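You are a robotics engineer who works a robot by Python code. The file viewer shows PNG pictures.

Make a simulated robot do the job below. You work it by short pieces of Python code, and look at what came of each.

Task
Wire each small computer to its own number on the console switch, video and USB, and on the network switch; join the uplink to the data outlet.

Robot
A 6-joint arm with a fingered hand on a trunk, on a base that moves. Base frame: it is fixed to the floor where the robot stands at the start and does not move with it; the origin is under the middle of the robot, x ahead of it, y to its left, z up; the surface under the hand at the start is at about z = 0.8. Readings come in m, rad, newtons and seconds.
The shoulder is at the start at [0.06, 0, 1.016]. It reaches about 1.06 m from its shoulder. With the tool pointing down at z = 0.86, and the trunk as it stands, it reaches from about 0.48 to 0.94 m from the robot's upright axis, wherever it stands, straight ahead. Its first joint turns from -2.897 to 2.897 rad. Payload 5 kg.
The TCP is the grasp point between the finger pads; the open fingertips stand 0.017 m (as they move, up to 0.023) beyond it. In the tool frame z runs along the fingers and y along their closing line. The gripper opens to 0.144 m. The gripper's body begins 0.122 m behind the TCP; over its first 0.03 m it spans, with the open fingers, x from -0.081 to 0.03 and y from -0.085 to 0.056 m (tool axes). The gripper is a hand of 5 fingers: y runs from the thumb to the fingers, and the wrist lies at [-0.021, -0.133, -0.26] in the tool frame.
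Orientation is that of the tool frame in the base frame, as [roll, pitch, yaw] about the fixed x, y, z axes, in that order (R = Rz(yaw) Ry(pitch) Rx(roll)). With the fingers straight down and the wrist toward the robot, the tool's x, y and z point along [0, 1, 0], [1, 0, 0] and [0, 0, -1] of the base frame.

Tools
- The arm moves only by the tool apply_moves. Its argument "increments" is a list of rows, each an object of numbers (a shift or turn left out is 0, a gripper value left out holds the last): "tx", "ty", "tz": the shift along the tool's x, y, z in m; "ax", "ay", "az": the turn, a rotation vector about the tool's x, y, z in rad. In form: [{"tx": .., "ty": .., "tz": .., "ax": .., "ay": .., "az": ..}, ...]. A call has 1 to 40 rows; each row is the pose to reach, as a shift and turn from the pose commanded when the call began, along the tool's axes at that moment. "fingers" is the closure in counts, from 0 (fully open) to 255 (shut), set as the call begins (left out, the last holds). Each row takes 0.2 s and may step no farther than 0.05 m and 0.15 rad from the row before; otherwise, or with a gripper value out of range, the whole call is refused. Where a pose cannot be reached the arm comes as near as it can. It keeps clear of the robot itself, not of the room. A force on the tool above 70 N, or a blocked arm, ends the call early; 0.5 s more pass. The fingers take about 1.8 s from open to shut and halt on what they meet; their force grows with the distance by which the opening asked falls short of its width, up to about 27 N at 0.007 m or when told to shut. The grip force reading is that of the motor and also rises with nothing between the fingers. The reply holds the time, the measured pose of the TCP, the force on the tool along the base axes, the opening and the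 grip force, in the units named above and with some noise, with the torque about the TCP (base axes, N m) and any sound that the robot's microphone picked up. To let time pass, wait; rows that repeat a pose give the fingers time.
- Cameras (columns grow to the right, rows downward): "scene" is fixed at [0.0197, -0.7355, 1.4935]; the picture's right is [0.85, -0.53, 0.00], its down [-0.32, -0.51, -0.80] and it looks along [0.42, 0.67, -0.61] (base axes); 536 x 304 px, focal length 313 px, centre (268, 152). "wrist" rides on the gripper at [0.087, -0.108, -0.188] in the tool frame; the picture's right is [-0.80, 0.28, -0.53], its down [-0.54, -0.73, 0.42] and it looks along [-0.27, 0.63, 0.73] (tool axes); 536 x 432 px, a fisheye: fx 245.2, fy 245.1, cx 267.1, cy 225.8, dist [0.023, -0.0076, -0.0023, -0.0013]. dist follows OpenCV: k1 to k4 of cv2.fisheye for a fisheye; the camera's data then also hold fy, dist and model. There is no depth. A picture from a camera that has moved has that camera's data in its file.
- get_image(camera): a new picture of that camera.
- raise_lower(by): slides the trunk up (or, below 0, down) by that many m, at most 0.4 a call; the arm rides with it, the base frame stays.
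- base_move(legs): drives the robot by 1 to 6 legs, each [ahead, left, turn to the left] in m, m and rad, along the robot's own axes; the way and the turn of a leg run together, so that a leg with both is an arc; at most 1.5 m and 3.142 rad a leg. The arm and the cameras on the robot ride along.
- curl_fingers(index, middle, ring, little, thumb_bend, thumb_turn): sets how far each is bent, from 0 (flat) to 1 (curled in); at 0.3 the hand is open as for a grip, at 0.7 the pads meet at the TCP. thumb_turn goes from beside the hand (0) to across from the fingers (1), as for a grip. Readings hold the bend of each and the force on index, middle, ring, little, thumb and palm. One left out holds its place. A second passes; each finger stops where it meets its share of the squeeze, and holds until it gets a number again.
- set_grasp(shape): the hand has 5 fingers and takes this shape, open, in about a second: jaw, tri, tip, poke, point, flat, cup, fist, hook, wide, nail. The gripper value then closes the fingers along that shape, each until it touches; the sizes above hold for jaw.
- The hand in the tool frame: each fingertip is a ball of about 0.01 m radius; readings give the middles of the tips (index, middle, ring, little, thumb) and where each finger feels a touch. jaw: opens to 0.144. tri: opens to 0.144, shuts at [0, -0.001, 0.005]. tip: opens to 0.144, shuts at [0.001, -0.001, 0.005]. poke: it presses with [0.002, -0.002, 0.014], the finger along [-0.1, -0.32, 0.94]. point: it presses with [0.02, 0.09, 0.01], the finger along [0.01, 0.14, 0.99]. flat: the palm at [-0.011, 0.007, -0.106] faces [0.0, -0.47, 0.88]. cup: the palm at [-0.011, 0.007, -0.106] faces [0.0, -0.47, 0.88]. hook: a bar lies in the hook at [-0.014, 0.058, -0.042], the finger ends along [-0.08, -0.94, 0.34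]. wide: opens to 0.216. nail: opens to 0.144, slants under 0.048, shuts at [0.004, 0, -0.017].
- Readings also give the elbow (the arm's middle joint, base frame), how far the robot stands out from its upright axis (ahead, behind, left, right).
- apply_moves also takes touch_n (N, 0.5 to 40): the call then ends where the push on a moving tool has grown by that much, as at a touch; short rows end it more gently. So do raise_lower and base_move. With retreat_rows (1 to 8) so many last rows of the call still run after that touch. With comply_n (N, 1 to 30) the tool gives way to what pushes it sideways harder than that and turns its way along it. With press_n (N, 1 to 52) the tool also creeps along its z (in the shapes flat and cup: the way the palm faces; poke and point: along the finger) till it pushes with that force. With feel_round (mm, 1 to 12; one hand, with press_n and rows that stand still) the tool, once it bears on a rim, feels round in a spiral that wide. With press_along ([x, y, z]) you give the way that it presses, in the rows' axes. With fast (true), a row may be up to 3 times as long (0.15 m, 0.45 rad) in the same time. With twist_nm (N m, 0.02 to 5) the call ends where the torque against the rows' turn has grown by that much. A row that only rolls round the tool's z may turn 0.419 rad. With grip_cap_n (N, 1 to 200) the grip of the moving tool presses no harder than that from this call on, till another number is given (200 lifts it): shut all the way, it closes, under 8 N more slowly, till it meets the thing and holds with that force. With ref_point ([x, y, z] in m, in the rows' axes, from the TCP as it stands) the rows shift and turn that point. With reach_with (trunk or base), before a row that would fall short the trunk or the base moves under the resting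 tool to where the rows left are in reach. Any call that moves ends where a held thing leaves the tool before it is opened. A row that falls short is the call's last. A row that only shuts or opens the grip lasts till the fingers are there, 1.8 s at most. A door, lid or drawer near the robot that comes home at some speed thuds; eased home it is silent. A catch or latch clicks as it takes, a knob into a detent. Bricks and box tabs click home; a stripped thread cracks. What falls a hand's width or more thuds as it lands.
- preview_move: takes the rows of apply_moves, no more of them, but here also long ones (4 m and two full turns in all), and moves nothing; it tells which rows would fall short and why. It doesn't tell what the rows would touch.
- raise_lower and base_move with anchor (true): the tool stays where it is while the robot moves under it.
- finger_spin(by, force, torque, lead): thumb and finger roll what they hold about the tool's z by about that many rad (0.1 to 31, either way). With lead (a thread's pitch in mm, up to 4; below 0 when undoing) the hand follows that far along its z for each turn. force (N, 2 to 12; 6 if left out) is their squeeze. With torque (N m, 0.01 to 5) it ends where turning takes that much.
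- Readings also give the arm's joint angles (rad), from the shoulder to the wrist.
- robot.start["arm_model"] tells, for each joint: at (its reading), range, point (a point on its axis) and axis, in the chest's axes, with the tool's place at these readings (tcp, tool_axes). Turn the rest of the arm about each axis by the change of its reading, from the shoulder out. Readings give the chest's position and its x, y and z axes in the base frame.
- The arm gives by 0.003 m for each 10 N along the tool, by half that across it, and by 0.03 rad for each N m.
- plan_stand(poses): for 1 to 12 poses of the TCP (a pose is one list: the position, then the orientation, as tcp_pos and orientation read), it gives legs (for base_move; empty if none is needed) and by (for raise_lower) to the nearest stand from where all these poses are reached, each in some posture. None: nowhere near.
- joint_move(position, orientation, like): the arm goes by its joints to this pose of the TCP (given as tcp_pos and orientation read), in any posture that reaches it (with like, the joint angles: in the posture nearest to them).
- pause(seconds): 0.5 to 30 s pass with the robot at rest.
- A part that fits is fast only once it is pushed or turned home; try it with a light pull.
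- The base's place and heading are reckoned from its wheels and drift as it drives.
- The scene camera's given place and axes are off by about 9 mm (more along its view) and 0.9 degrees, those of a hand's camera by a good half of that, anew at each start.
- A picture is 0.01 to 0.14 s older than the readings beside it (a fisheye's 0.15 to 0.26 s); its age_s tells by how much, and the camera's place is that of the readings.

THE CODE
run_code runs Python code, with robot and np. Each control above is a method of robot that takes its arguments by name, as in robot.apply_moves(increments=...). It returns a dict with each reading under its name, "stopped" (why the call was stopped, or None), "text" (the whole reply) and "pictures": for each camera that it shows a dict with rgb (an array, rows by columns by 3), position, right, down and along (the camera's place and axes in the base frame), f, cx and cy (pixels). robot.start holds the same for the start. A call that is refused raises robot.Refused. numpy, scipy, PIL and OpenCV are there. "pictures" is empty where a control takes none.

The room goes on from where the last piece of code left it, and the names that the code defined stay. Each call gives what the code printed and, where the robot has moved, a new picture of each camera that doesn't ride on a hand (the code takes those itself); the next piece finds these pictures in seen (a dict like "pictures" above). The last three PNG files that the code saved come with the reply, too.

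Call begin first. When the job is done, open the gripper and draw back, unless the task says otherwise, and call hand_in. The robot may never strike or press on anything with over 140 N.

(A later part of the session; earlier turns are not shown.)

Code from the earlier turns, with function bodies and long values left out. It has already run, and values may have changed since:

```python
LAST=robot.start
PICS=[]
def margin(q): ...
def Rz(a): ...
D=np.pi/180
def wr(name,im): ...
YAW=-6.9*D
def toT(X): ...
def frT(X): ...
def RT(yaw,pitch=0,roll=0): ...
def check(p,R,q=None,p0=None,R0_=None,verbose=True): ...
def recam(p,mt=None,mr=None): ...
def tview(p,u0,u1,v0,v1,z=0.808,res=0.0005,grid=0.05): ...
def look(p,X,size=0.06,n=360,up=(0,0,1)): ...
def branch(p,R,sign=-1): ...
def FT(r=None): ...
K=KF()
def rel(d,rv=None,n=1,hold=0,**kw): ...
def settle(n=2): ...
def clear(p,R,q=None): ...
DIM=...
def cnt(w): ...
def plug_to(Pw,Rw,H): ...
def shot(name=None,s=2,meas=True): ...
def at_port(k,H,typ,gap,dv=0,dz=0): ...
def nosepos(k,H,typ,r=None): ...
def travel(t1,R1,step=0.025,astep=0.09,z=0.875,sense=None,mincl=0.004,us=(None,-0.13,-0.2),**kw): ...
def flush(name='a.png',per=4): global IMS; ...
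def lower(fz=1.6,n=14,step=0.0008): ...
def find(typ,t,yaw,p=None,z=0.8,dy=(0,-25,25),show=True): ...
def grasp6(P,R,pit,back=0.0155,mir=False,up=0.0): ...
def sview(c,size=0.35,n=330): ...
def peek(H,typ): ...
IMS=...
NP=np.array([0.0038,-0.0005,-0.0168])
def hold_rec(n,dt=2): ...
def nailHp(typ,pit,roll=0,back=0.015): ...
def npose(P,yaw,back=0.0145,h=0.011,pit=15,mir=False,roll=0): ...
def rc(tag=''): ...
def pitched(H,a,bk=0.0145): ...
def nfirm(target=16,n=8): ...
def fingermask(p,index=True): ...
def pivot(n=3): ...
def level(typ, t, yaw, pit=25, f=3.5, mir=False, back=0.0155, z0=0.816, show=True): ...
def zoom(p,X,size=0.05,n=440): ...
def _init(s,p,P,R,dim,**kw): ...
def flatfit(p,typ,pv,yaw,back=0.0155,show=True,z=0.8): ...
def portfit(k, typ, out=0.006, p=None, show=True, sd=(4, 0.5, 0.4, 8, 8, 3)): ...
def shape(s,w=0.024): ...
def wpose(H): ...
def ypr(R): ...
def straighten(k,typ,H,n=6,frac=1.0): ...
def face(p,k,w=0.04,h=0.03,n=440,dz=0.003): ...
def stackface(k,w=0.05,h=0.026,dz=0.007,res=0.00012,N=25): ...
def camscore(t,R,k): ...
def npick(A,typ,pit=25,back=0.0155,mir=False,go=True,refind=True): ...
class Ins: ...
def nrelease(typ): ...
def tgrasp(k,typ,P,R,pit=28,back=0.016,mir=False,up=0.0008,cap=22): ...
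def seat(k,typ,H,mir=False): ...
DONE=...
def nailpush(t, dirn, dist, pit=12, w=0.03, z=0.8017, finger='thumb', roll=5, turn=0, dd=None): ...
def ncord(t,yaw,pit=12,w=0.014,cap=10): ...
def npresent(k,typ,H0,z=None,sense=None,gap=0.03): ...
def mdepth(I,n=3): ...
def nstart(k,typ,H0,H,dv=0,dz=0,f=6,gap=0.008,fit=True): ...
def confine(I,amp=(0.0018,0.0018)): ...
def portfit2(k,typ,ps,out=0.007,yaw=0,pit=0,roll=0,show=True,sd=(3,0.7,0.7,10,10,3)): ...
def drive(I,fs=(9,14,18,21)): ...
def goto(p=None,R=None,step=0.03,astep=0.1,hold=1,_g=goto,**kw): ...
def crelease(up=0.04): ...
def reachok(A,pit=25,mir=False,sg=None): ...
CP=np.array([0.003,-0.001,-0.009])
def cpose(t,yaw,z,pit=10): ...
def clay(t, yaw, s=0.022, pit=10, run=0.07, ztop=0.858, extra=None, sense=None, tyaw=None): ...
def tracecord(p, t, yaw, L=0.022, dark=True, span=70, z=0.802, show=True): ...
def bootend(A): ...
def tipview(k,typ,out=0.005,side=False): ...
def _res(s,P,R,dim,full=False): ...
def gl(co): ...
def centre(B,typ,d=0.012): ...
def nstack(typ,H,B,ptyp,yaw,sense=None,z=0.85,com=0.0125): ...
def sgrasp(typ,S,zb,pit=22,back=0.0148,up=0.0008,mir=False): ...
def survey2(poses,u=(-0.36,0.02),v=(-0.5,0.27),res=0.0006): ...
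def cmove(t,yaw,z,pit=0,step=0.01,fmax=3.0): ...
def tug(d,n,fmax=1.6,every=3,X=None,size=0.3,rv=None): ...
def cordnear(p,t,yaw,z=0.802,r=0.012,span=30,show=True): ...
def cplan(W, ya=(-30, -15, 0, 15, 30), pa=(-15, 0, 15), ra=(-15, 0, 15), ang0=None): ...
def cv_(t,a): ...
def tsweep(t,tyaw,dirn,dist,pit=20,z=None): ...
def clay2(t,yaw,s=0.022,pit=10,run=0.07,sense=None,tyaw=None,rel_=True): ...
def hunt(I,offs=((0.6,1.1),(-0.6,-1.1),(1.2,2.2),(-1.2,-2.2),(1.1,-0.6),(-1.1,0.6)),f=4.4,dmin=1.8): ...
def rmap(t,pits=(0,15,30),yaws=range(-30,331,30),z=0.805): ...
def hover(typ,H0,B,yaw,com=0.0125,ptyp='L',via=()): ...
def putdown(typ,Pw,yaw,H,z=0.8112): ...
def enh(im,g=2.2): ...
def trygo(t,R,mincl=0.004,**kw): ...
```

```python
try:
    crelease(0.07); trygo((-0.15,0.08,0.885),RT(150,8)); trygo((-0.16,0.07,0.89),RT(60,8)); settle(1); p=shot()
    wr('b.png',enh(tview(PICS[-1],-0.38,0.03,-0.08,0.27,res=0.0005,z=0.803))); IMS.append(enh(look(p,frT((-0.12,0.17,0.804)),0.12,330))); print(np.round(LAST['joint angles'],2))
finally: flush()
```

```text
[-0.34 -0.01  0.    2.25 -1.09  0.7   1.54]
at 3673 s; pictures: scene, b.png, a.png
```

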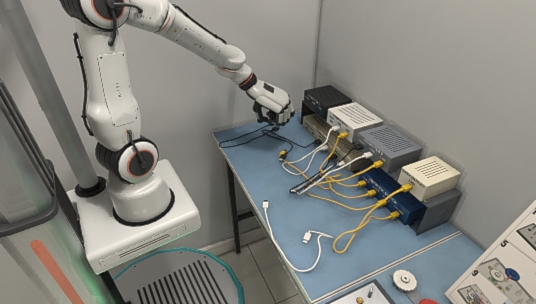

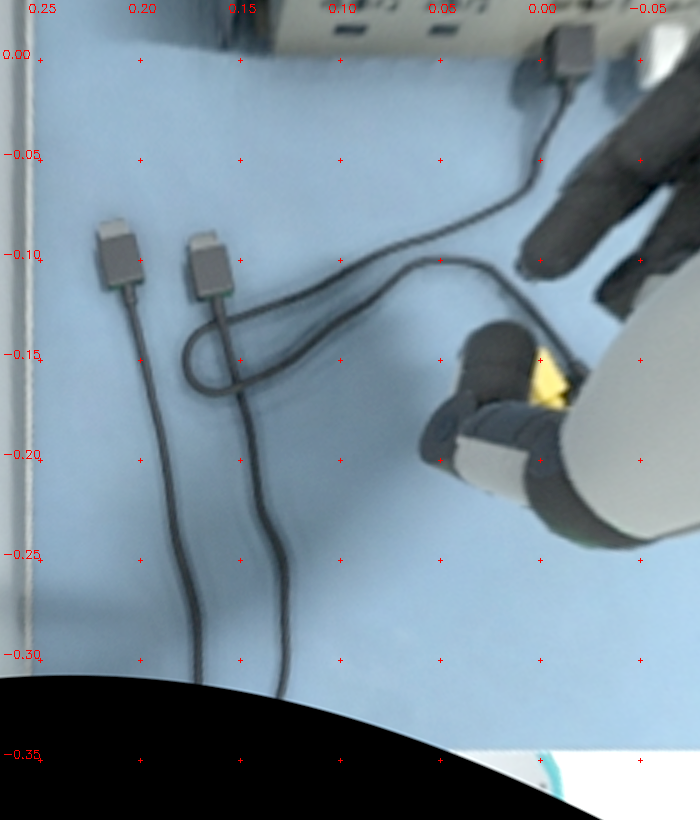

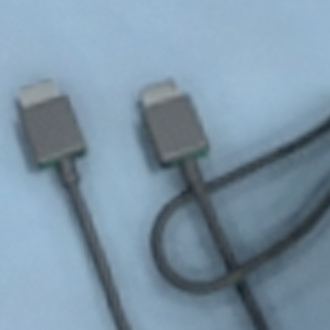

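```python
try:
    q,y=cordnear(p,(-0.198,0.145),190,r=0.006,span=12)
    g,Rp=npose(frT((q[0],q[1],0.8)),185,back=-0.003,pit=10); qq=branch(g,Rp,1); print(np.round(qq,2),round(margin(qq),2),clear(g,Rp,qq))
    travel(toT(g+[0,0,0.04]),Rp,z=0.89,sense=+1,fingers=cnt(0.014),grip_cap_n=5); settle(1); print(np.round(LAST['joint angles'],2))
    goto(g+[0,0,0.006],Rp,step=0.005,touch_n=3); lower(fz=2.2); print('ball h %.1f'%(((K.p+K.R@NP)[2]+FT()[2]/2200-0.8)*1e3),np.round(FT(),1)); IMS.append(enh(look(shot(),frT((q[0],q[1],0.803)),0.1,330)))
    for c in (5,10): rel((0,0,0),hold=3,fingers=255,grip_cap_n=c,meas=False)
    for t,z in (((-0.192,0.145),0.835),((-0.18,0.14),0.87),((-0.18,0.135),0.91),((-0.2,0.13),0.945)):
        if not cmove(t,180,z,pit=8,fmax=2.0): break
        sview((-0.15,0.14,0.84),0.3)
finally: flush()
```

```text
cord at [-0.1979  0.144 ] heading 186 score 74
[-0.06  0.53  0.    1.81  0.43  1.25 -2.24] 0.75 {'table': np.float64(-0.02), 'dev': np.float64(0.072), 'wall': np.float64(0.055), 'back': np.float64(0.182)}
[-0.06  0.46  0.    1.8   0.38  1.32 -2.2 ]
ball h 11.3 [-0.9 -0.8  3.2]
cmove [-0.192  0.144  0.835] [ 0.   0.2 -0.4]
cmove [-0.18  0.14  0.87] [0.  0.1 0.4]
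cmove [-0.18   0.134  0.91 ] [ 0.6 -0.5  0.4]
cmove [-0.2    0.13   0.945] [-0.2 -0.  -0.1]
at 3703 s; pictures: scene, a.png
```

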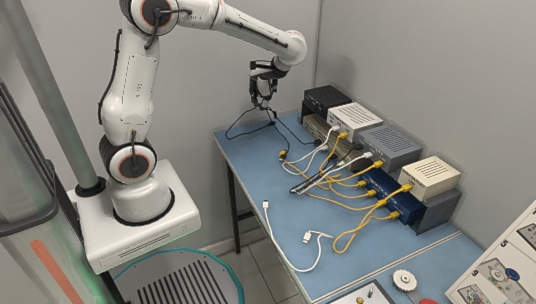

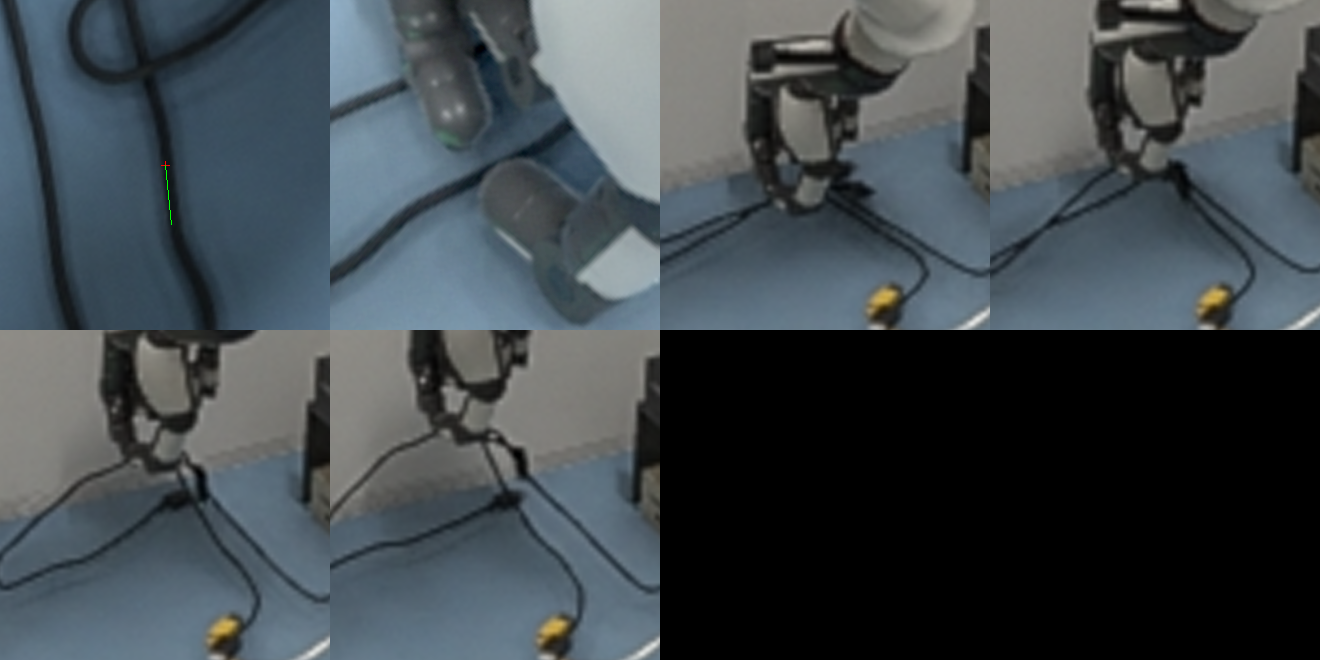

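```python
try:
    for t,yw,z,pit in (((-0.17,0.13),180,0.945,-30),((-0.16,0.13),180,0.945,-50),((-0.16,0.13),195,0.945,-50),((-0.16,0.13),170,0.945,-40),((-0.2,0.13),190,0.94,-30)):
        print(t,yw,z,pit,end=' '); check(*cpose(t,yw,z,pit))
    IMS.append(enh(look(shot('b.png'),K.p+K.R@CP+Rz(YAW)@[0.04,0,-0.03],0.2,330)))
finally: flush()
```

```text
(-0.17, 0.13) 180 0.945 -30 q [-0.08 -0.06  0.    2.22  0.87  0.72 -2.51] margin 0.34 jump 0.07 err 0.0000 {'table': 0.122, 'dev': 0.117, 'wall': 0.068, 'back': 0.21}
(-0.16, 0.13) 180 0.945 -50 q [-0.12 -0.14  0.    2.45  1.7   0.54 -3.4 ] margin -0.40 jump 0.16 err 0.0000 {'table': 0.122, 'dev': 0.118, 'wall': 0.068, 'back': 0.211}
(-0.16, 0.13) 195 0.945 -50 q [ 0.02 -0.05  0.    2.35  1.28  0.89 -3.44] margin -0.44 jump 0.11 err 0.0000 {'table': 0.122, 'dev': 0.118, 'wall': 0.068, 'back': 0.209}
(-0.16, 0.13) 170 0.945 -40 q [-0.19 -0.14  0.    2.36  1.36  0.34 -2.71] margin 0.20 jump 0.18 err 0.0001 {'table': 0.122, 'dev': 0.117, 'wall': 0.061, 'back': 0.211}
(-0.2, 0.13) 190 0.94 -30 q [-0.04 -0.07  0.    2.25  0.82  0.89 -2.72] margin 0.28 jump 0.07 err 0.0000 {'table': 0.12, 'dev': 0.12, 'wall': 0.068, 'back': 0.211}
at 3704 s; pictures: scene, b.png, a.png
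```

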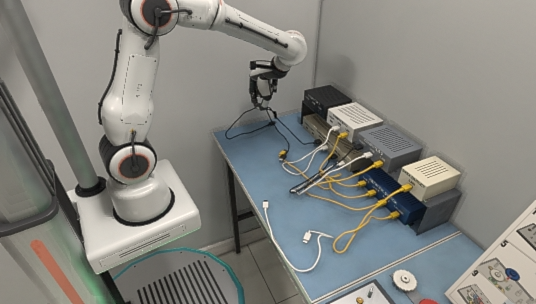

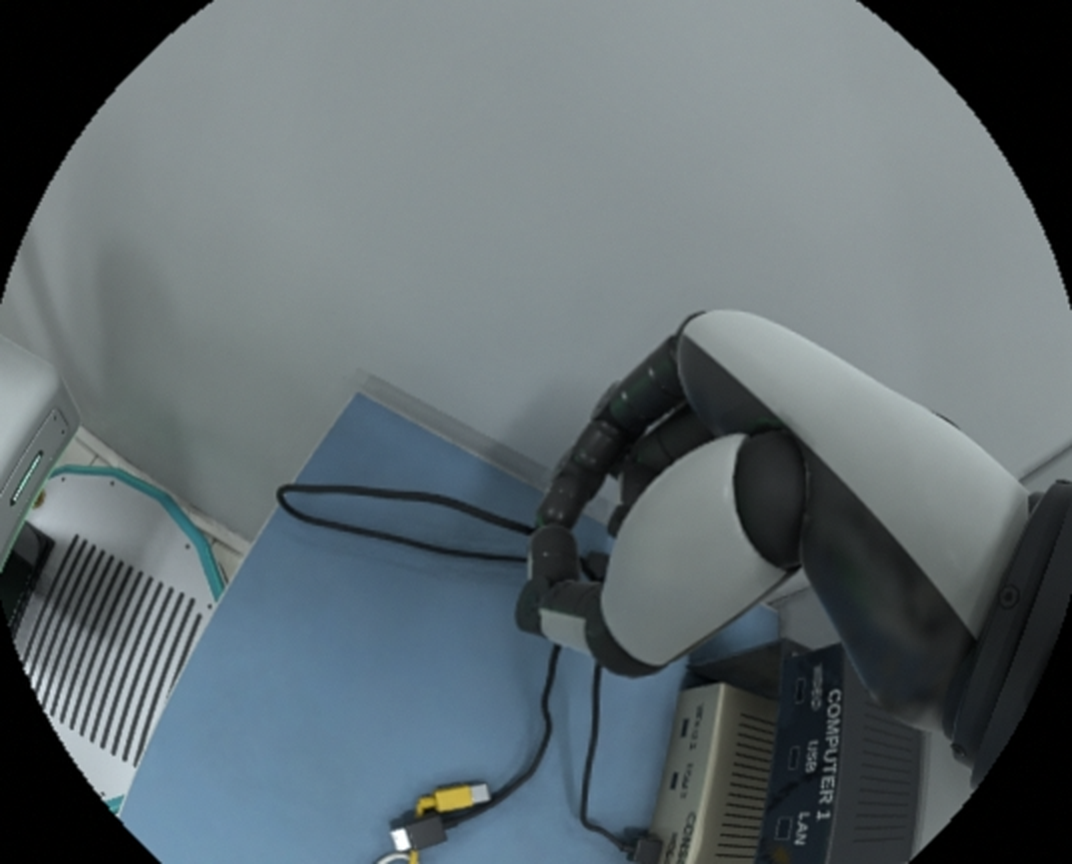

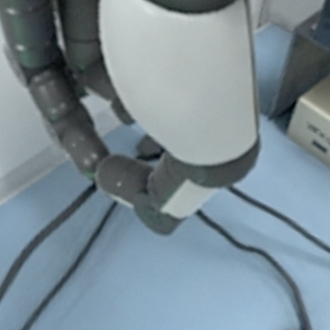

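```python
try:
    cmove((-0.195,0.13),172,0.945,pit=-38,fmax=2.0); sview((-0.15,0.12,0.86),0.33)
    for t in ((-0.215,0.135),(-0.235,0.14)):
        q,m,j,e,cl=check(*cpose(t,178,0.945,-32))
        if m<0.05: break
        if not cmove(t,178,0.945,pit=-32,fmax=1.5): break
        sview((-0.15,0.12,0.86),0.33)
finally: flush()
```

```text
cmove [-0.195  0.13   0.945] [ 0.4 -0.  -0.3]
q [-0.14 -0.2   0.    2.37  0.95  0.61 -2.48] margin 0.16 jump 0.11 err 0.0000 {'table': 0.126, 'dev': 0.18, 'wall': 0.062, 'back': 0.305}
cmove [-0.215  0.135  0.945] [-0.2 -0.4 -0.4]
q [-0.18 -0.25  0.    2.42  0.94  0.58 -2.44] margin 0.14 jump 0.03 err 0.0000 {'table': 0.126, 'dev': 0.204, 'wall': 0.057, 'back': 0.324}
cmove [-0.235  0.14   0.945] [-0.5 -0.   0.3]
at 3711 s; pictures: scene, a.png
```

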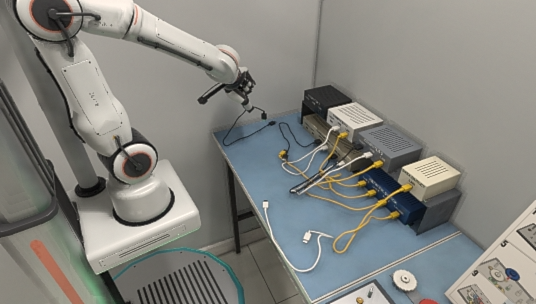

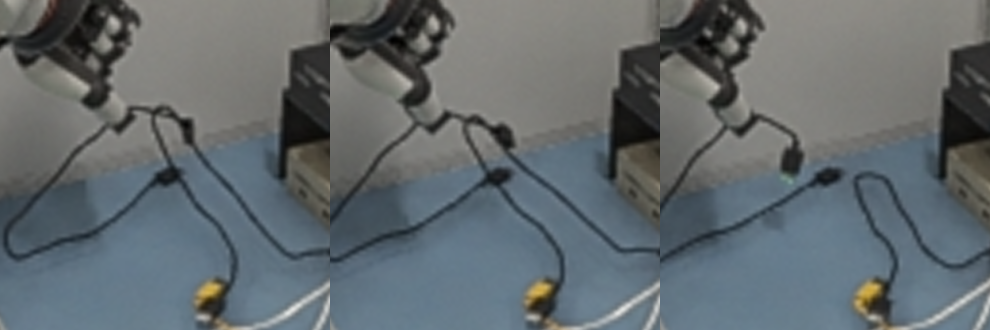

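```python
try:
    cmove((-0.215,0.15),185,0.90,pit=-10); sview((-0.15,0.12,0.84),0.33)
    for t,z in (((-0.215,0.15),0.865),((-0.228,0.149),0.845),((-0.243,0.147),0.826),((-0.257,0.145),0.812),((-0.268,0.143),0.805)):
        cmove(t,187,z,pit=5)
    sview((-0.15,0.12,0.82),0.33); crelease(0.07)
    trygo((-0.17,0.08,0.885),RT(150,8)); trygo((-0.16,0.07,0.89),RT(60,8)); settle(1); p=shot()
    wr('b.png',enh(tview(PICS[-1],-0.38,0.03,-0.08,0.27,res=0.0005,z=0.803))); print(np.round(LAST['joint angles'],2))
finally: flush()
```

```text
cmove [-0.215  0.15   0.9  ] [0.3 0.1 0.1]
cmove [-0.214  0.15   0.865] [0.2 0.2 0.1]
cmove [-0.229  0.149  0.845] [ 0.   0.2 -0.3]
cmove [-0.243  0.147  0.826] [-0.1 -0.1 -0.3]
cmove [-0.257  0.145  0.812] [-0.2 -0.3 -0.3]
cmove [-0.268  0.143  0.805] [-0.2  0.2  0.4]
[-0.33 -0.01  0.    2.25 -1.06  0.69  1.52]
at 3733 s; pictures: scene, b.png, a.png
```

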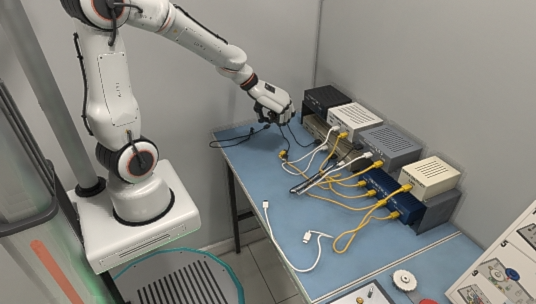

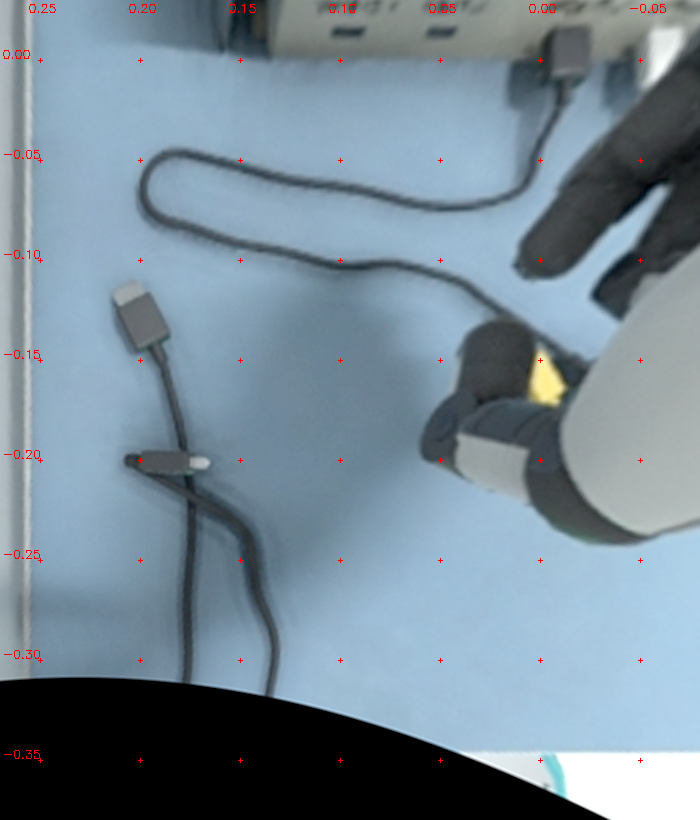

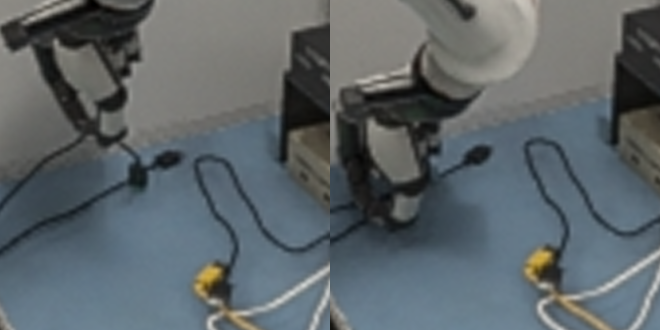

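```python
try:
    trygo((-0.15,-0.02,0.865),RT(48,10)); settle(1); p=shot(); wr('b.png',enh(tview(PICS[-1],-0.24,-0.03,-0.1,0.14,res=0.0004,z=0.803)))
    q,y=cordnear(p,(-0.119,0.024),42,r=0.008,span=16)
    ncord(q,y,pit=10)
    cmove(q+[-0.004,-0.003],y,0.835,pit=10); cmove(q+[-0.02,-0.015],y,0.875,pit=10); sview((-0.15,0.02,0.84),0.25)
finally: flush()
```

```text
cord at [-0.121   0.0255] heading 54 score 90
ball h 11.7
cord w 0.0001 ff 2.2 1.2 F [-0.1 -0.3  3.2] [[-1.7, -1.4, 8.7], [-5.8, 8.2, 11.5]] [[4.8, 7.5, -14.8], [3.6, -12.3, -18.4]]
cord up w 0.0001 ff 0.0 0.0 F [-0.1 -0.3  0. ] None [[4.8, 7.5, -14.8], [3.1, -11.6, -16.6]]
cmove [-0.125  0.023  0.835] [ 0.  -0.3  0. ]
cmove [-0.141  0.011  0.875] [ 0.4 -0.5 -0.4]
at 3758 s; pictures: scene, b.png, a.png
```

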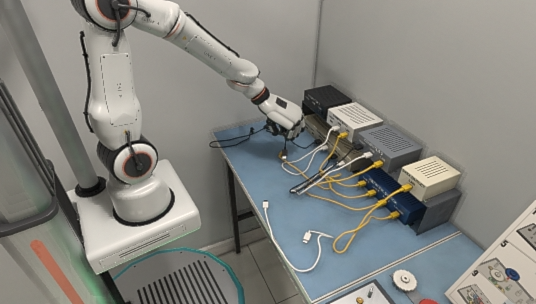

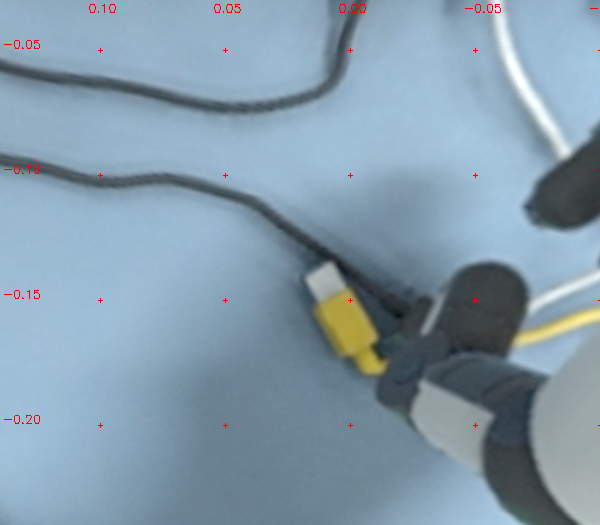

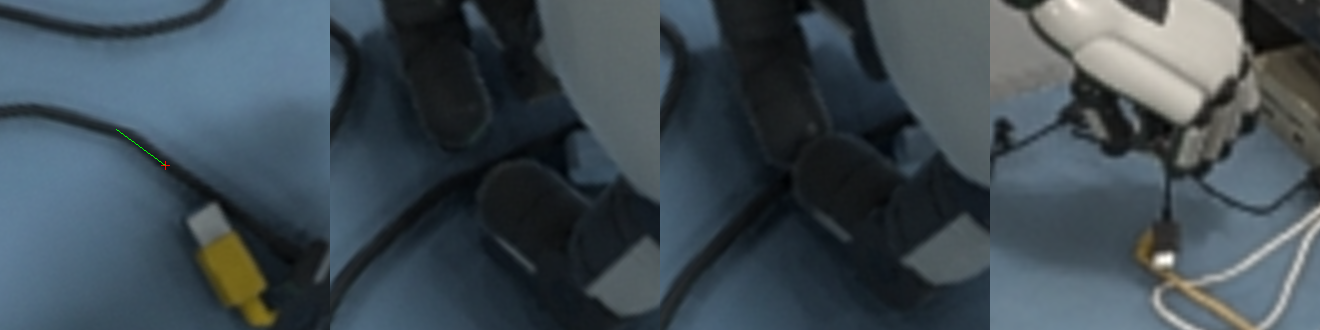

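```python
try:
    cmove((-0.145,0.012),50,0.895,pit=8); cmove((-0.21,0.04),38,0.895,pit=3); cmove((-0.24,0.05),32,0.885,pit=2); sview((-0.24,0.04,0.84),0.25)
    for t,z in (((-0.238,0.051),0.865),((-0.228,0.057),0.847),((-0.216,0.064),0.83),((-0.204,0.071),0.815),((-0.195,0.076),0.806)):
        cmove(t,32,z,pit=3)
    sview((-0.24,0.04,0.82),0.25); crelease(0.06)
    trygo((-0.22,0.0,0.88),RT(20,0)); settle(1); p=shot()
    wr('b.png',enh(tview(PICS[-1],-0.36,0.03,-0.1,0.27,res=0.0005,z=0.803)))
finally: flush()
```

```text
cmove [-0.146  0.012  0.895] [-0.3  0.2 -0.1]
cmove [-0.21   0.04   0.895] [-0.3 -0.1 -0. ]
cmove [-0.24   0.05   0.885] [-0.5  0.1 -0.1]
cmove [-0.238  0.051  0.864] [-0.5 -0.2 -0.2]
cmove [-0.227  0.057  0.847] [-0.2 -0.2  0.1]
cmove [-0.216  0.064  0.83 ] [ 0.  -0.7  0.6]
cmove [-0.204  0.071  0.816] [ 0.3 -0.   0.3]
cmove [-0.195  0.076  0.806] [ 0.1  0.2 -0. ]
at 3777 s; pictures: scene, b.png, a.png
```

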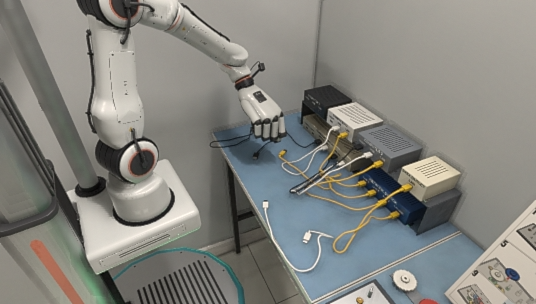

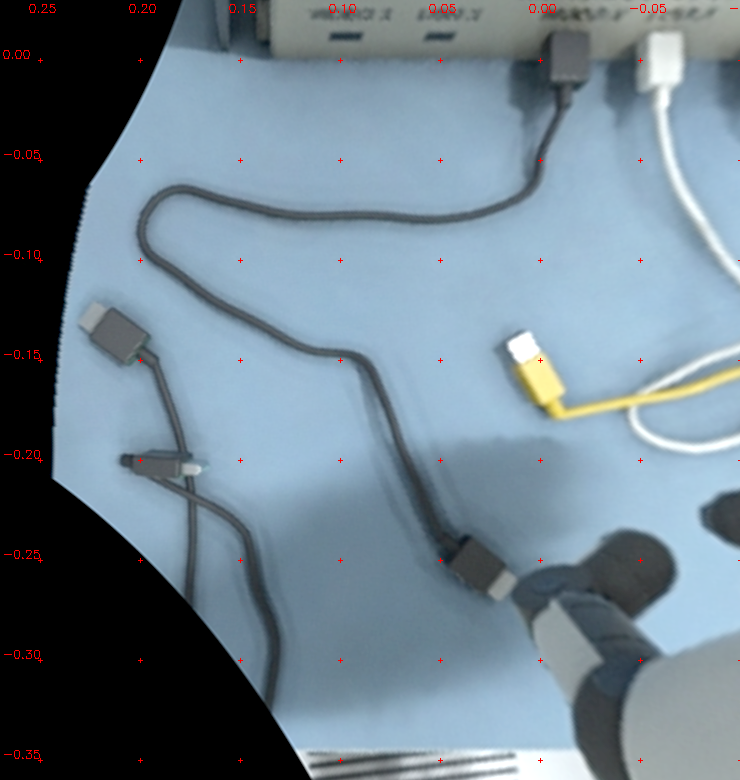

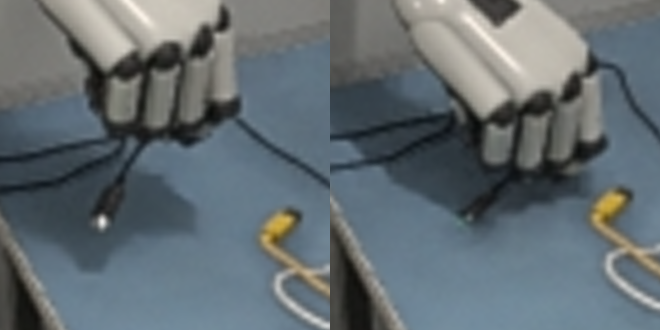

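```python
try:
    A=find('V',(-0.26,0.022),235,p); B=find('L',(-0.149,0.008),30,p)
    for pit in (12,16,20,25): reachok(A,pit); reachok(A,pit,sg=-1)
finally: flush()
```

```text
find V [-0.2586  0.0244  0.8047] yaw 230.1 [0.04]
find L [-0.1493  0.0086  0.8056] yaw 31.3 [0.25]
reach 12 (array([-0.04,  0.58,  0.  ,  1.73, -0.17,  1.72, -2.9 ]), np.float64(0.1), {'table': -0.0, 'dev': 0.054, 'wall': 0.129, 'back': 0.169})
reach 12 (array([-0.03,  0.58,  0.  ,  1.73, -2.26, -1.72,  1.29]), np.float64(0.6), {'table': -0.0, 'dev': 0.051, 'wall': 0.129, 'back': 0.173})
reach 16 (array([-0.05,  0.62,  0.  ,  1.68, -0.22,  1.77, -2.86]), np.float64(0.14), {'table': -0.0, 'dev': 0.043, 'wall': 0.124, 'back': 0.161})
reach 16 (array([-0.05,  0.62,  0.  ,  1.69, -2.26, -1.77,  1.38]), np.float64(0.6), {'table': -0.0, 'dev': 0.039, 'wall': 0.124, 'back': 0.162})
reach 20 (array([-0.07,  0.65,  0.  ,  1.64, -0.28,  1.84, -2.83]), np.float64(0.17), {'table': 0.0, 'dev': 0.031, 'wall': 0.12, 'back': 0.152})
reach 20 (array([-0.07,  0.65,  0.  ,  1.64, -2.26, -1.84,  1.47]), np.float64(0.6), {'table': 0.0, 'dev': 0.027, 'wall': 0.12, 'back': 0.152})
reach 25 (array([-0.09,  0.71,  0.  ,  1.58, -0.35,  1.92, -2.8 ]), np.float64(0.2), {'table': 0.001, 'dev': 0.017, 'wall': 0.116, 'back': 0.14})
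reach 25 (array([-0.09,  0.71,  0.  ,  1.58, -2.25, -1.92,  1.58]), np.float64(0.61), {'table': 0.001, 'dev': 0.011, 'wall': 0.116, 'back': 0.14})
at 3777 s; pictures: a.png
```

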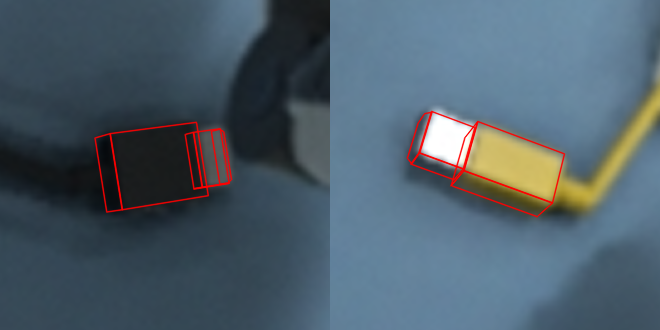

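```python
try:
    travel((-0.2,0.04,0.88),RT(160,10),z=0.88,sense=+1); print(np.round(LAST['joint angles'],2))
    g,Rp=npose(*A,pit=11); q,m,j,e,cl=check(g+[0,0,0.04],Rp); assert m>0.04 and j<0.4
    goto(g+[0,0,0.04],Rp,step=0.02,astep=0.08,fingers=cnt(0.029),grip_cap_n=5)
    H0=npick(A,'V',pit=11); rel((0,0,0.02),n=3,hold=1); rc('up')
    for t,yw in (((-0.21,0.04,0.828),205),((-0.15,0.045,0.828),185)):
        g,Rp=plug_to(frT(t),Rz(YAW+yw*D),H0); q,m,j,e,cl=check(g,Rp); assert m>0.04 and cl['dev']>0.005; goto(g,Rp,step=0.012,astep=0.07)
    sview((-0.12,0.08,0.81),0.3)
    Pw,yaw,H=hover('V',H0,B,195,com=0.0115)
    sview((-0.12,0.08,0.81),0.3)
finally: flush()
```

```text
[ 0.18  0.22  0.    2.    0.46  1.21 -2.02]
q [-0.03  0.5   0.    1.73 -0.2   1.8  -2.92] margin 0.08 jump 0.04 err 0.0000 {'table': 0.02, 'dev': 0.082, 'wall': 0.13, 'back': 0.17}
find V [-0.2597  0.0247  0.8047] yaw 231.1 [0.08]
ball h 11.8
down w 0.0287 ff 0.8 3.8 F [ 1.1 -0.1  4.4] [[-6.2, -7.4, 9.4], [-5.9, 9.2, 9.7]] [[2.9, 24.8, -15.8], [2.8, -27.3, -17.2]]
shut w 0.0145 ff 18.4 17.1 F [-0.3  0.5  3. ] [[-3.7, -6.9, 3.7], [-2.9, 9.5, 1.9]] [[5.3, 17.1, -15.8], [5.0, -19.4, -17.5]]
  nose [26.3 -1.  -6.2] roll -0.0 yaw 1.4 pitch 11.0 contacts in plug [[-16.9, -9.6, 4.0], [-14.8, 10.4, 4.7]]
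up w 0.0145 ff 8.0 7.8 F [ 0.  -0.1 -0.8] [[-0.6, -8.1, 0.3], [-0.6, 8.3, 1.0]] [[4.1, 17.1, -15.4], [5.0, -19.4, -17.5]]
q [ 0.07  0.57  0.    1.67  0.07  1.62 -2.59] margin 0.11 jump 0.04 err 0.0000 {'table': 0.0, 'dev': 0.054, 'wall': 0.129, 'back': 0.139}
q [ 0.13  0.62  0.    1.58  0.24  1.49 -2.32] margin 0.45 jump 0.04 err 0.0000 {'table': 0.003, 'dev': 0.032, 'wall': 0.144, 'back': 0.112}
 w 0.0137 ff 8.1 8.0 F [ 0.  -0.   0.2] [[-0.8, -8.4, 1.1], [1.7, 8.1, 2.6]] [[4.1, 17.1, -15.4], [2.5, -19.5, -18.2]]
  nose [26.4 -2.  -6.7] roll -0.2 yaw 2.5 pitch 11.0 contacts in plug [[-16.1, -9.6, 3.1], [-14.6, 10.5, 4.6]]
at 3815 s; pictures: scene, a.png
```

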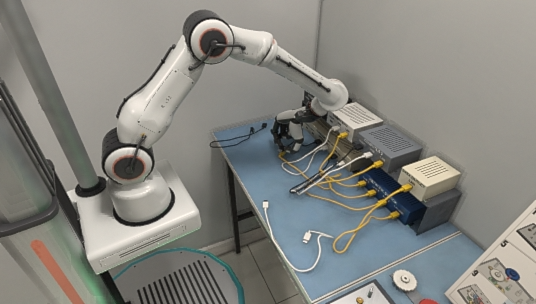

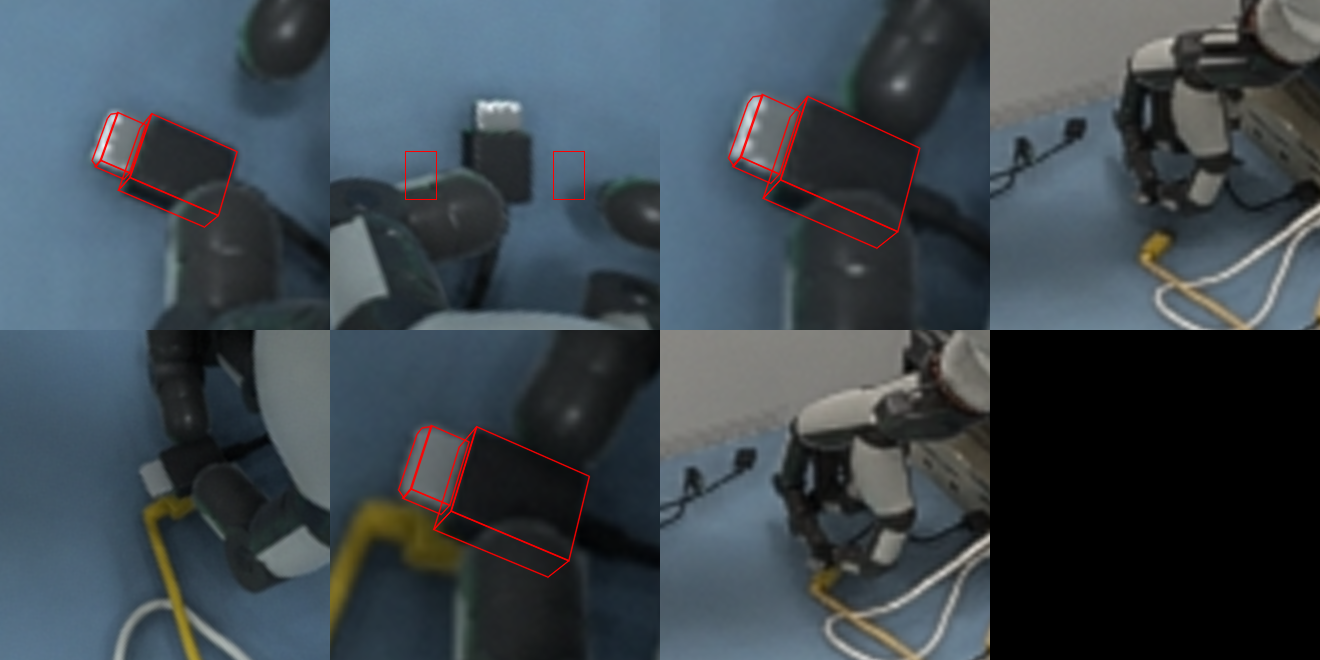

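```python
def putdown1(typ,Pw,yaw,H):
    g,Rp=plug_to(Pw,Rz(YAW+yaw*D),H); goto(g+[0,0,0.004],Rp,step=0.004); lower(fz=1.3,n=10); print('stack z %.1f'%((K.p-g)[2]*1e3),np.round(FT(),1))
    IMS.append(enh(look(shot(),Pw-Rz(YAW+yaw*D)@[0.01,0,0],0.07,330)))
    rel((0,0,0.0004),hold=1,fingers=255,grip_cap_n=3); rel((0,0,0),hold=4,fingers=cnt(DIM[typ][1]+0.004)); IMS.append(enh(look(shot(),Pw-Rz(YAW+yaw*D)@[0.01,0,0],0.07,330))); rc()
def putdown2(typ,Pw,yaw,z=0.8112):
    rel((0,0,0),hold=2,fingers=cnt(DIM[typ][1]+0.010)); IMS.append(enh(look(shot(),Pw-Rz(YAW+yaw*D)@[0.01,0,0],0.07,330))); rel((0,0,0.035),n=5,hold=1)
    shape('tip',DIM[typ][1]+0.01); return find(typ,toT(Pw)[:2],yaw,shot(),z=z)
try:
    putdown1('V',Pw,yaw,H)
finally: flush()
```

```text
stack z -0.5 [0.3 0.3 2.5]
 w 0.024 ff 0.1 0.0 F [-0.1 -0.1 -0. ] None [[3.9, 22.1, -15.5], [2.8, -23.2, -18.3]]
at 3825 s; pictures: scene, a.png
```

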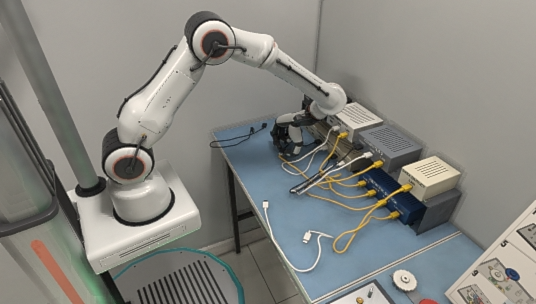

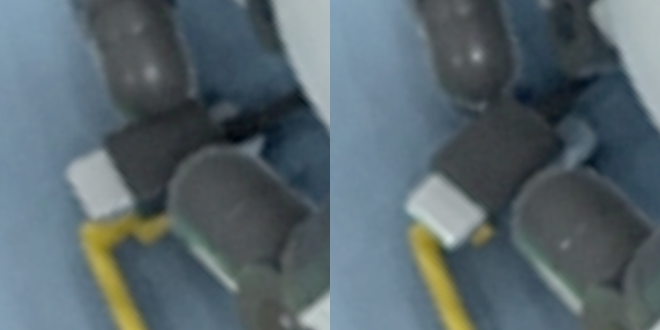

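```python
try:
    Xl=Pw-Rz(YAW+yaw*D)@[0.01,0,0]
    for w in (0.0265,0.03):
        rel((0,0,0),hold=4,fingers=cnt(w)); IMS.append(enh(look(shot(),Xl,0.07,330))); print(LAST['width'])
    S=find('V',toT(Pw)[:2],215,recam(PICS[-1]),z=0.8112)
finally: flush()
```

```text
0.0271
0.0295
find V [-0.17   -0.0047  0.8159] yaw 216.6 [0.06]
at 3828 s; pictures: scene, a.png
```

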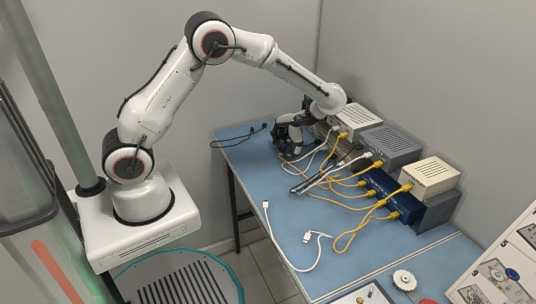

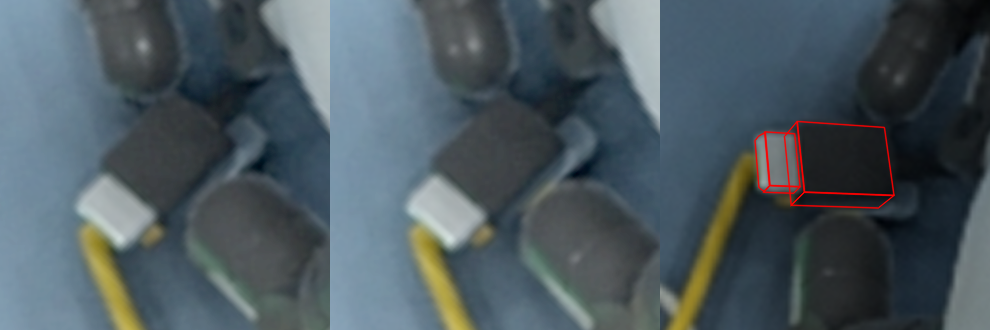

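```python
try:
    rel((0,0,0.035),n=5,hold=1); shape('tip',DIM['V'][1]+0.01); S=find('V',toT(S[0])[:2],217,shot(),z=0.8112)
    for pit in (5,10,14,18):
        gg,RR=grasp6(S[0],Rz(YAW+S[1]*D),pit,back=0.0148,up=0.0012); qq=branch(gg,RR,1); print(pit,None if qq is None else (np.round(qq,2),round(margin(qq),2),clear(gg,RR,qq)))
finally: flush()
```

```text
find V [-0.1699 -0.0047  0.8159] yaw 216.7 [0.04]
5 (array([ 0.12,  0.64,  0.  ,  1.53, -0.08,  1.76, -2.88]), np.float64(0.12), {'table': np.float64(0.008), 'dev': np.float64(0.043), 'wall': np.float64(0.175), 'back': np.float64(0.105)})
10 (array([ 0.09,  0.69,  0.  ,  1.45, -0.16,  1.85, -2.84]), np.float64(0.16), {'table': np.float64(0.008), 'dev': np.float64(0.029), 'wall': np.float64(0.171), 'back': np.float64(0.089)})
14 (array([ 0.08,  0.74,  0.  ,  1.38, -0.22,  1.93, -2.82]), np.float64(0.18), {'table': np.float64(0.007), 'dev': np.float64(0.018), 'wall': np.float64(0.168), 'back': np.float64(0.076)})
18 (array([ 0.06,  0.79,  0.  ,  1.32, -0.29,  2.02, -2.81]), np.float64(0.2), {'table': np.float64(0.007), 'dev': np.float64(0.007), 'wall': np.float64(0.164), 'back': np.float64(0.063)})
at 3835 s; pictures: scene, a.png
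```

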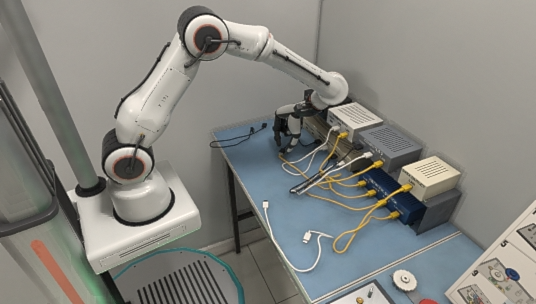

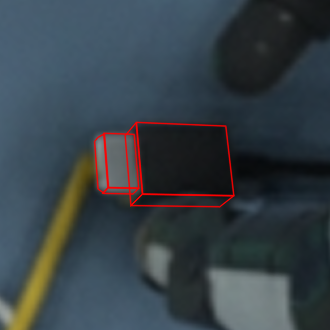

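```python
try:
    H0,H=sgrasp('V',S,0.8112,pit=13,up=0.0010)
    g,Rp=at_port('C2V',H,'V',-0.009); q=branch(g,Rp,1); print(np.round(q,2),margin(q),clear(g,Rp,q))
finally: flush()
```

```text
see V [-0.1702 -0.0045  0.8159] yaw 217.6 [0.11]
tgrasp w 0.0151 ff 7.6 7.6 F [-0.  -0.2  0.3] [[0.1, -6.9, 0.2], [-0.2, 9.1, 1.2]] [[0.9, 15.5, 5.7], [-0.3, -20.3, 3.2]]
  nose [23.  -1.  10.8] roll 0.1 yaw -0.0 pitch 13.0 contacts in plug [[-14.0, -9.6, -0.2], [-15.8, 10.2, 0.9]]
firm w 0.0142 ff 19.4 19.2 F [ 0.   0.2 -0.4] [[-1.4, -5.1, 0.0], [1.1, 8.4, -0.7]] [[3.7, 15.6, 5.8], [-1.4, -18.2, 4.1]]
  nose [23.3 -1.6 10.5] roll 0.3 yaw 4.6 pitch 15.5 contacts in plug [[-13.4, -9.9, -1.8], [-14.3, 9.4, 0.2]]
[-0.18  0.45  0.    1.55 -1.18  1.51  1.88] 0.9705079546606075 {'table': np.float64(0.122), 'dev': np.float64(0.005), 'wall': np.float64(0.102), 'back': np.float64(0.077)}
at 3849 s; pictures: scene, a.png
```

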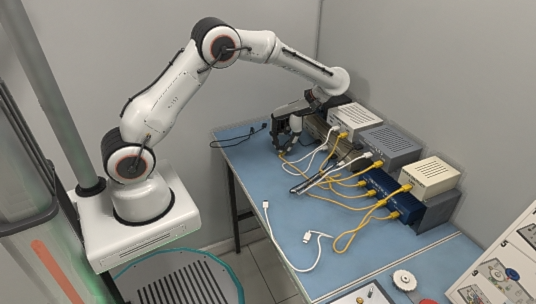

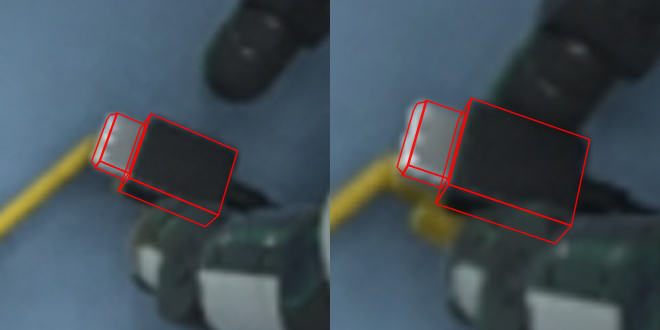

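```python
try:
    g=frT((-0.18,0.04,0.97)); q,m,j,e,cl=check(g,RT(205,10)); assert m>0.04 and cl['dev']>0.005
    goto(g,RT(205,10),step=0.018); sview((-0.15,0.06,0.9),0.35)
    travel((-0.15,0.02,0.97),RT(20,15),z=0.97,sense=-1,step=0.018,astep=0.08); rc(); print(np.round(LAST['joint angles'],2))
    sview((-0.15,0.06,0.9),0.35); p=shot('b.png')
finally: flush()
```

```text
q [ 0.08  0.43  0.    1.47 -0.14  2.02 -2.65] margin 0.17 jump 0.03 err 0.0000 {'table': 0.033, 'dev': 0.043, 'wall': 0.146, 'back': 0.083}
 w 0.0143 ff 19.6 19.5 F [0.2 0.4 0.1] [[-0.8, -5.8, 0.1], [-0.1, 8.3, -0.4]] [[3.7, 15.6, 5.8], [2.1, -18.1, 4.3]]
[-0.36 -0.01  0.    2.06 -1.13  1.28  1.81]
at 3863 s; pictures: scene, b.png, a.png
```

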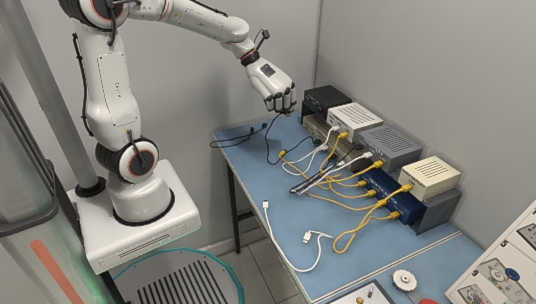

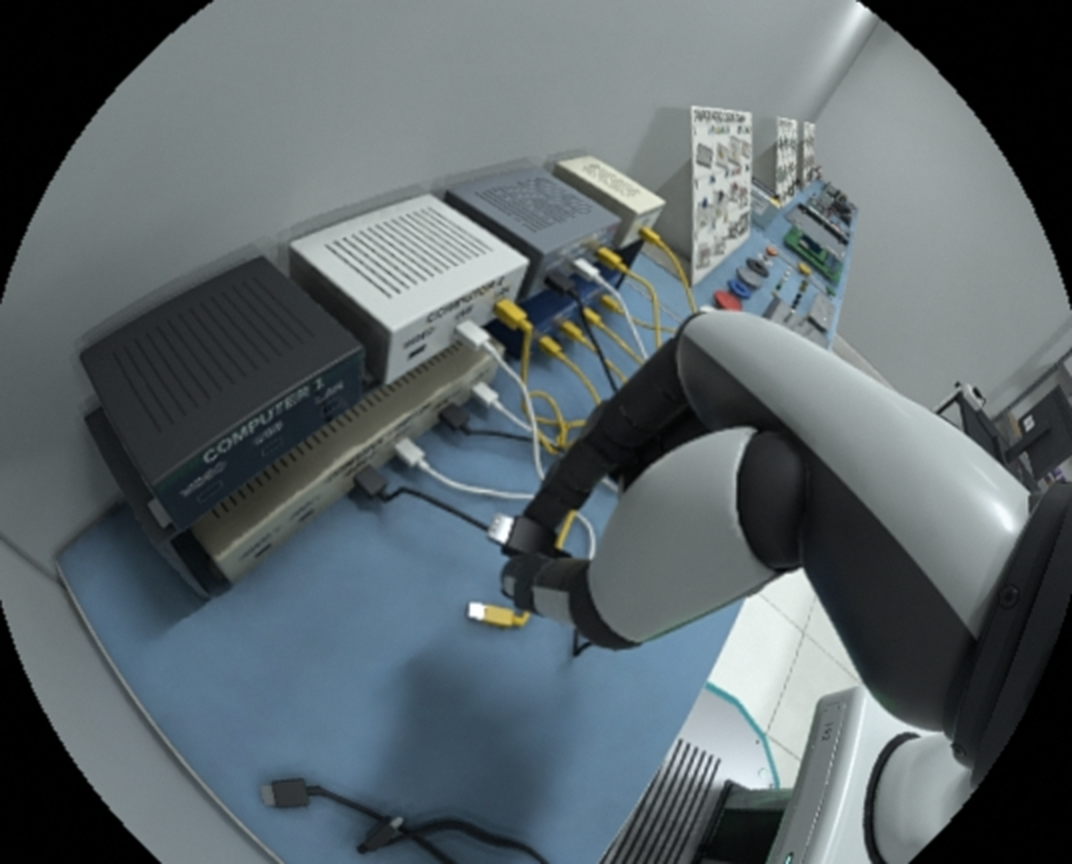

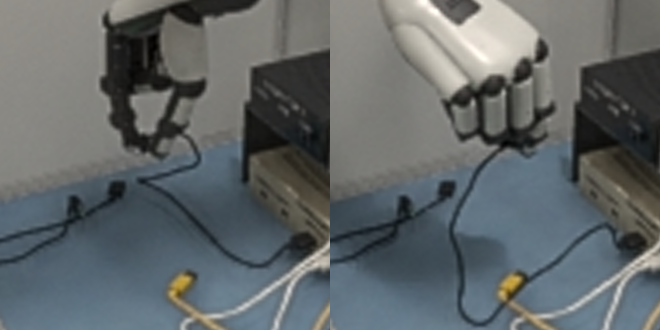

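```python
try:
    goto(frT((-0.14,-0.05,0.96)),RT(0,15),step=0.015)
    H=npresent('C2V','V',H0,z=0.94)
    I=nstart('C2V','V',H0,H,gap=0.012); print('depth',I.depth())
finally: flush()
```

```text
at C2V w 0.0143 ff 19.5 19.5 F [-0.1 -0.2 -0.1] [[0.1, -5.1, 0.5], [-0.3, 7.3, -0.1]] [[3.7, 15.6, 5.8], [2.1, -18.1, 4.3]]
  nose [24.8 -0.4  9.1] roll -0.0 yaw 1.0 pitch 11.9 contacts in plug [[-13.7, -9.6, -2.1], [-14.1, 9.9, -0.1]]
  nose [24.6 -0.7  8.5] roll -0.6 yaw 2.3 pitch 9.7 contacts in plug [[-13.5, -9.9, -1.2], [-14.6, 9.6, 1.3]]
 x [-0.5  0.   0. ] a [0. 0. 0.] F [-0.7 -0.4 -0.5] d -0.8 ff 20.3 20.2
 x [0.7 0.  0. ] a [0. 0. 0.] F [-1.9  0.4 -0.5] d -0.1 ff 20.2 20.6
 x [1.9 0.  0. ] a [0. 0. 0.] F [-2.6 -0.4 -0.4] d 0.7 ff 20.7 20.1
 x [3.1 0.  0. ] a [0. 0. 0.] F [-3.8 -0.6  0.2] d 1.4 ff 20.7 20.2
 x [4.1 0.  0. ] a [0. 0. 0.] F [-5.1 -0.6  0.2] d 1.8 ff 20.8 20.2
 x [ 4.5 -0.2  0. ] a [0. 0. 0.] F [-5.4 -0.7  0.5] d 2.1 ff 20.9 20.2
nose [ 3.9 -1.4 -0.7]
 w 0.0139 ff 20.1 19.9 F [-5.4 -0.7 -0. ] [[-0.3, -5.7, 0.0], [-0.2, 8.5, -0.4]] [[1.9, 15.5, 5.9], [1.4, -17.8, 4.1]]
depth 2.085788852688741
at 3877 s; pictures: scene, a.png
```

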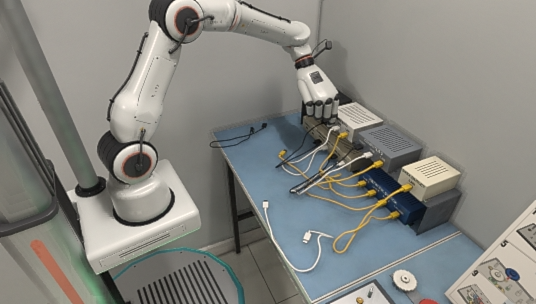

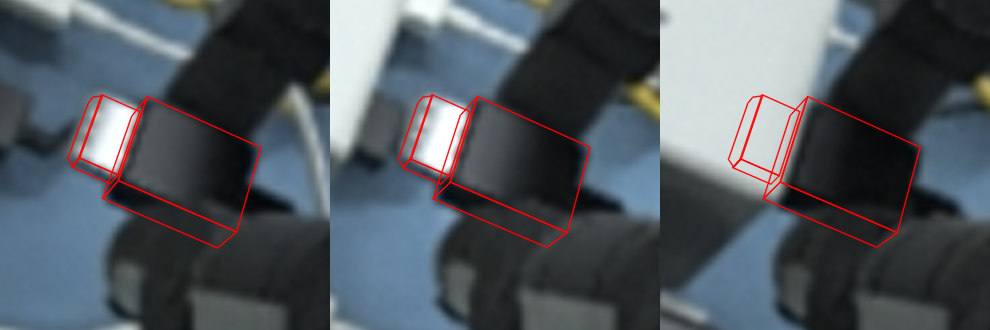

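```python
try:
    c=confine(I,amp=(0.0016,0.0016)); print(c)
    I.press(9,step=0.0012); peek(I.H,'V'); print(np.round(nosepos('C2V',I.H,'V'),1))
    if I.depth()>3.2 and c[0]>1.5 and drive(I,fs=(13,16,19)): seat('C2V','V',I.H); DONE.append('C2V')
finally: flush()
```

```text
probe x [4.5 1.4 0. ] a [0. 0. 0.] F [-6.6 -1.5 -0.2] d 1.5 ff 20.8 19.1
probe x [ 4.5 -1.8  0. ] a [0. 0. 0.] F [-5.3  1.1  0.2] d 2.1 ff 19.2 20.8
probe x [ 4.5 -0.4  1.6] a [0. 0. 0.] F [-6.  -0.5 -0.6] d 1.8 ff 20.3 19.7
probe x [ 4.5 -0.4 -1.6] a [0. 0. 0.] F [-5.7 -0.3  1.3] d 2.0 ff 20.2 20.2
[np.float64(2.637672033198831), np.float64(1.83)]
 x [ 5.7 -0.4  0.6] a [0. 0. 0.] F [-7.7 -0.3  0.1] d 2.2 ff 19.9 20.0
 x [ 6.3 -0.4  0.6] a [0. 0. 0.] F [-8.1  0.4 -0. ] d 2.6 ff 19.9 20.1
 x [ 6.7 -0.4  0.6] a [0. 0. 0.] F [-8.1  0.4 -0.6] d 3.0 ff 19.8 20.1
 x [ 7.1 -0.4  0.6] a [0. 0. 0.] F [-9.8  1.5 -0.4] d 2.6 ff 19.6 20.5
[ 3.8 -1.7  0.1]
at 3885 s; pictures: scene, a.png
```

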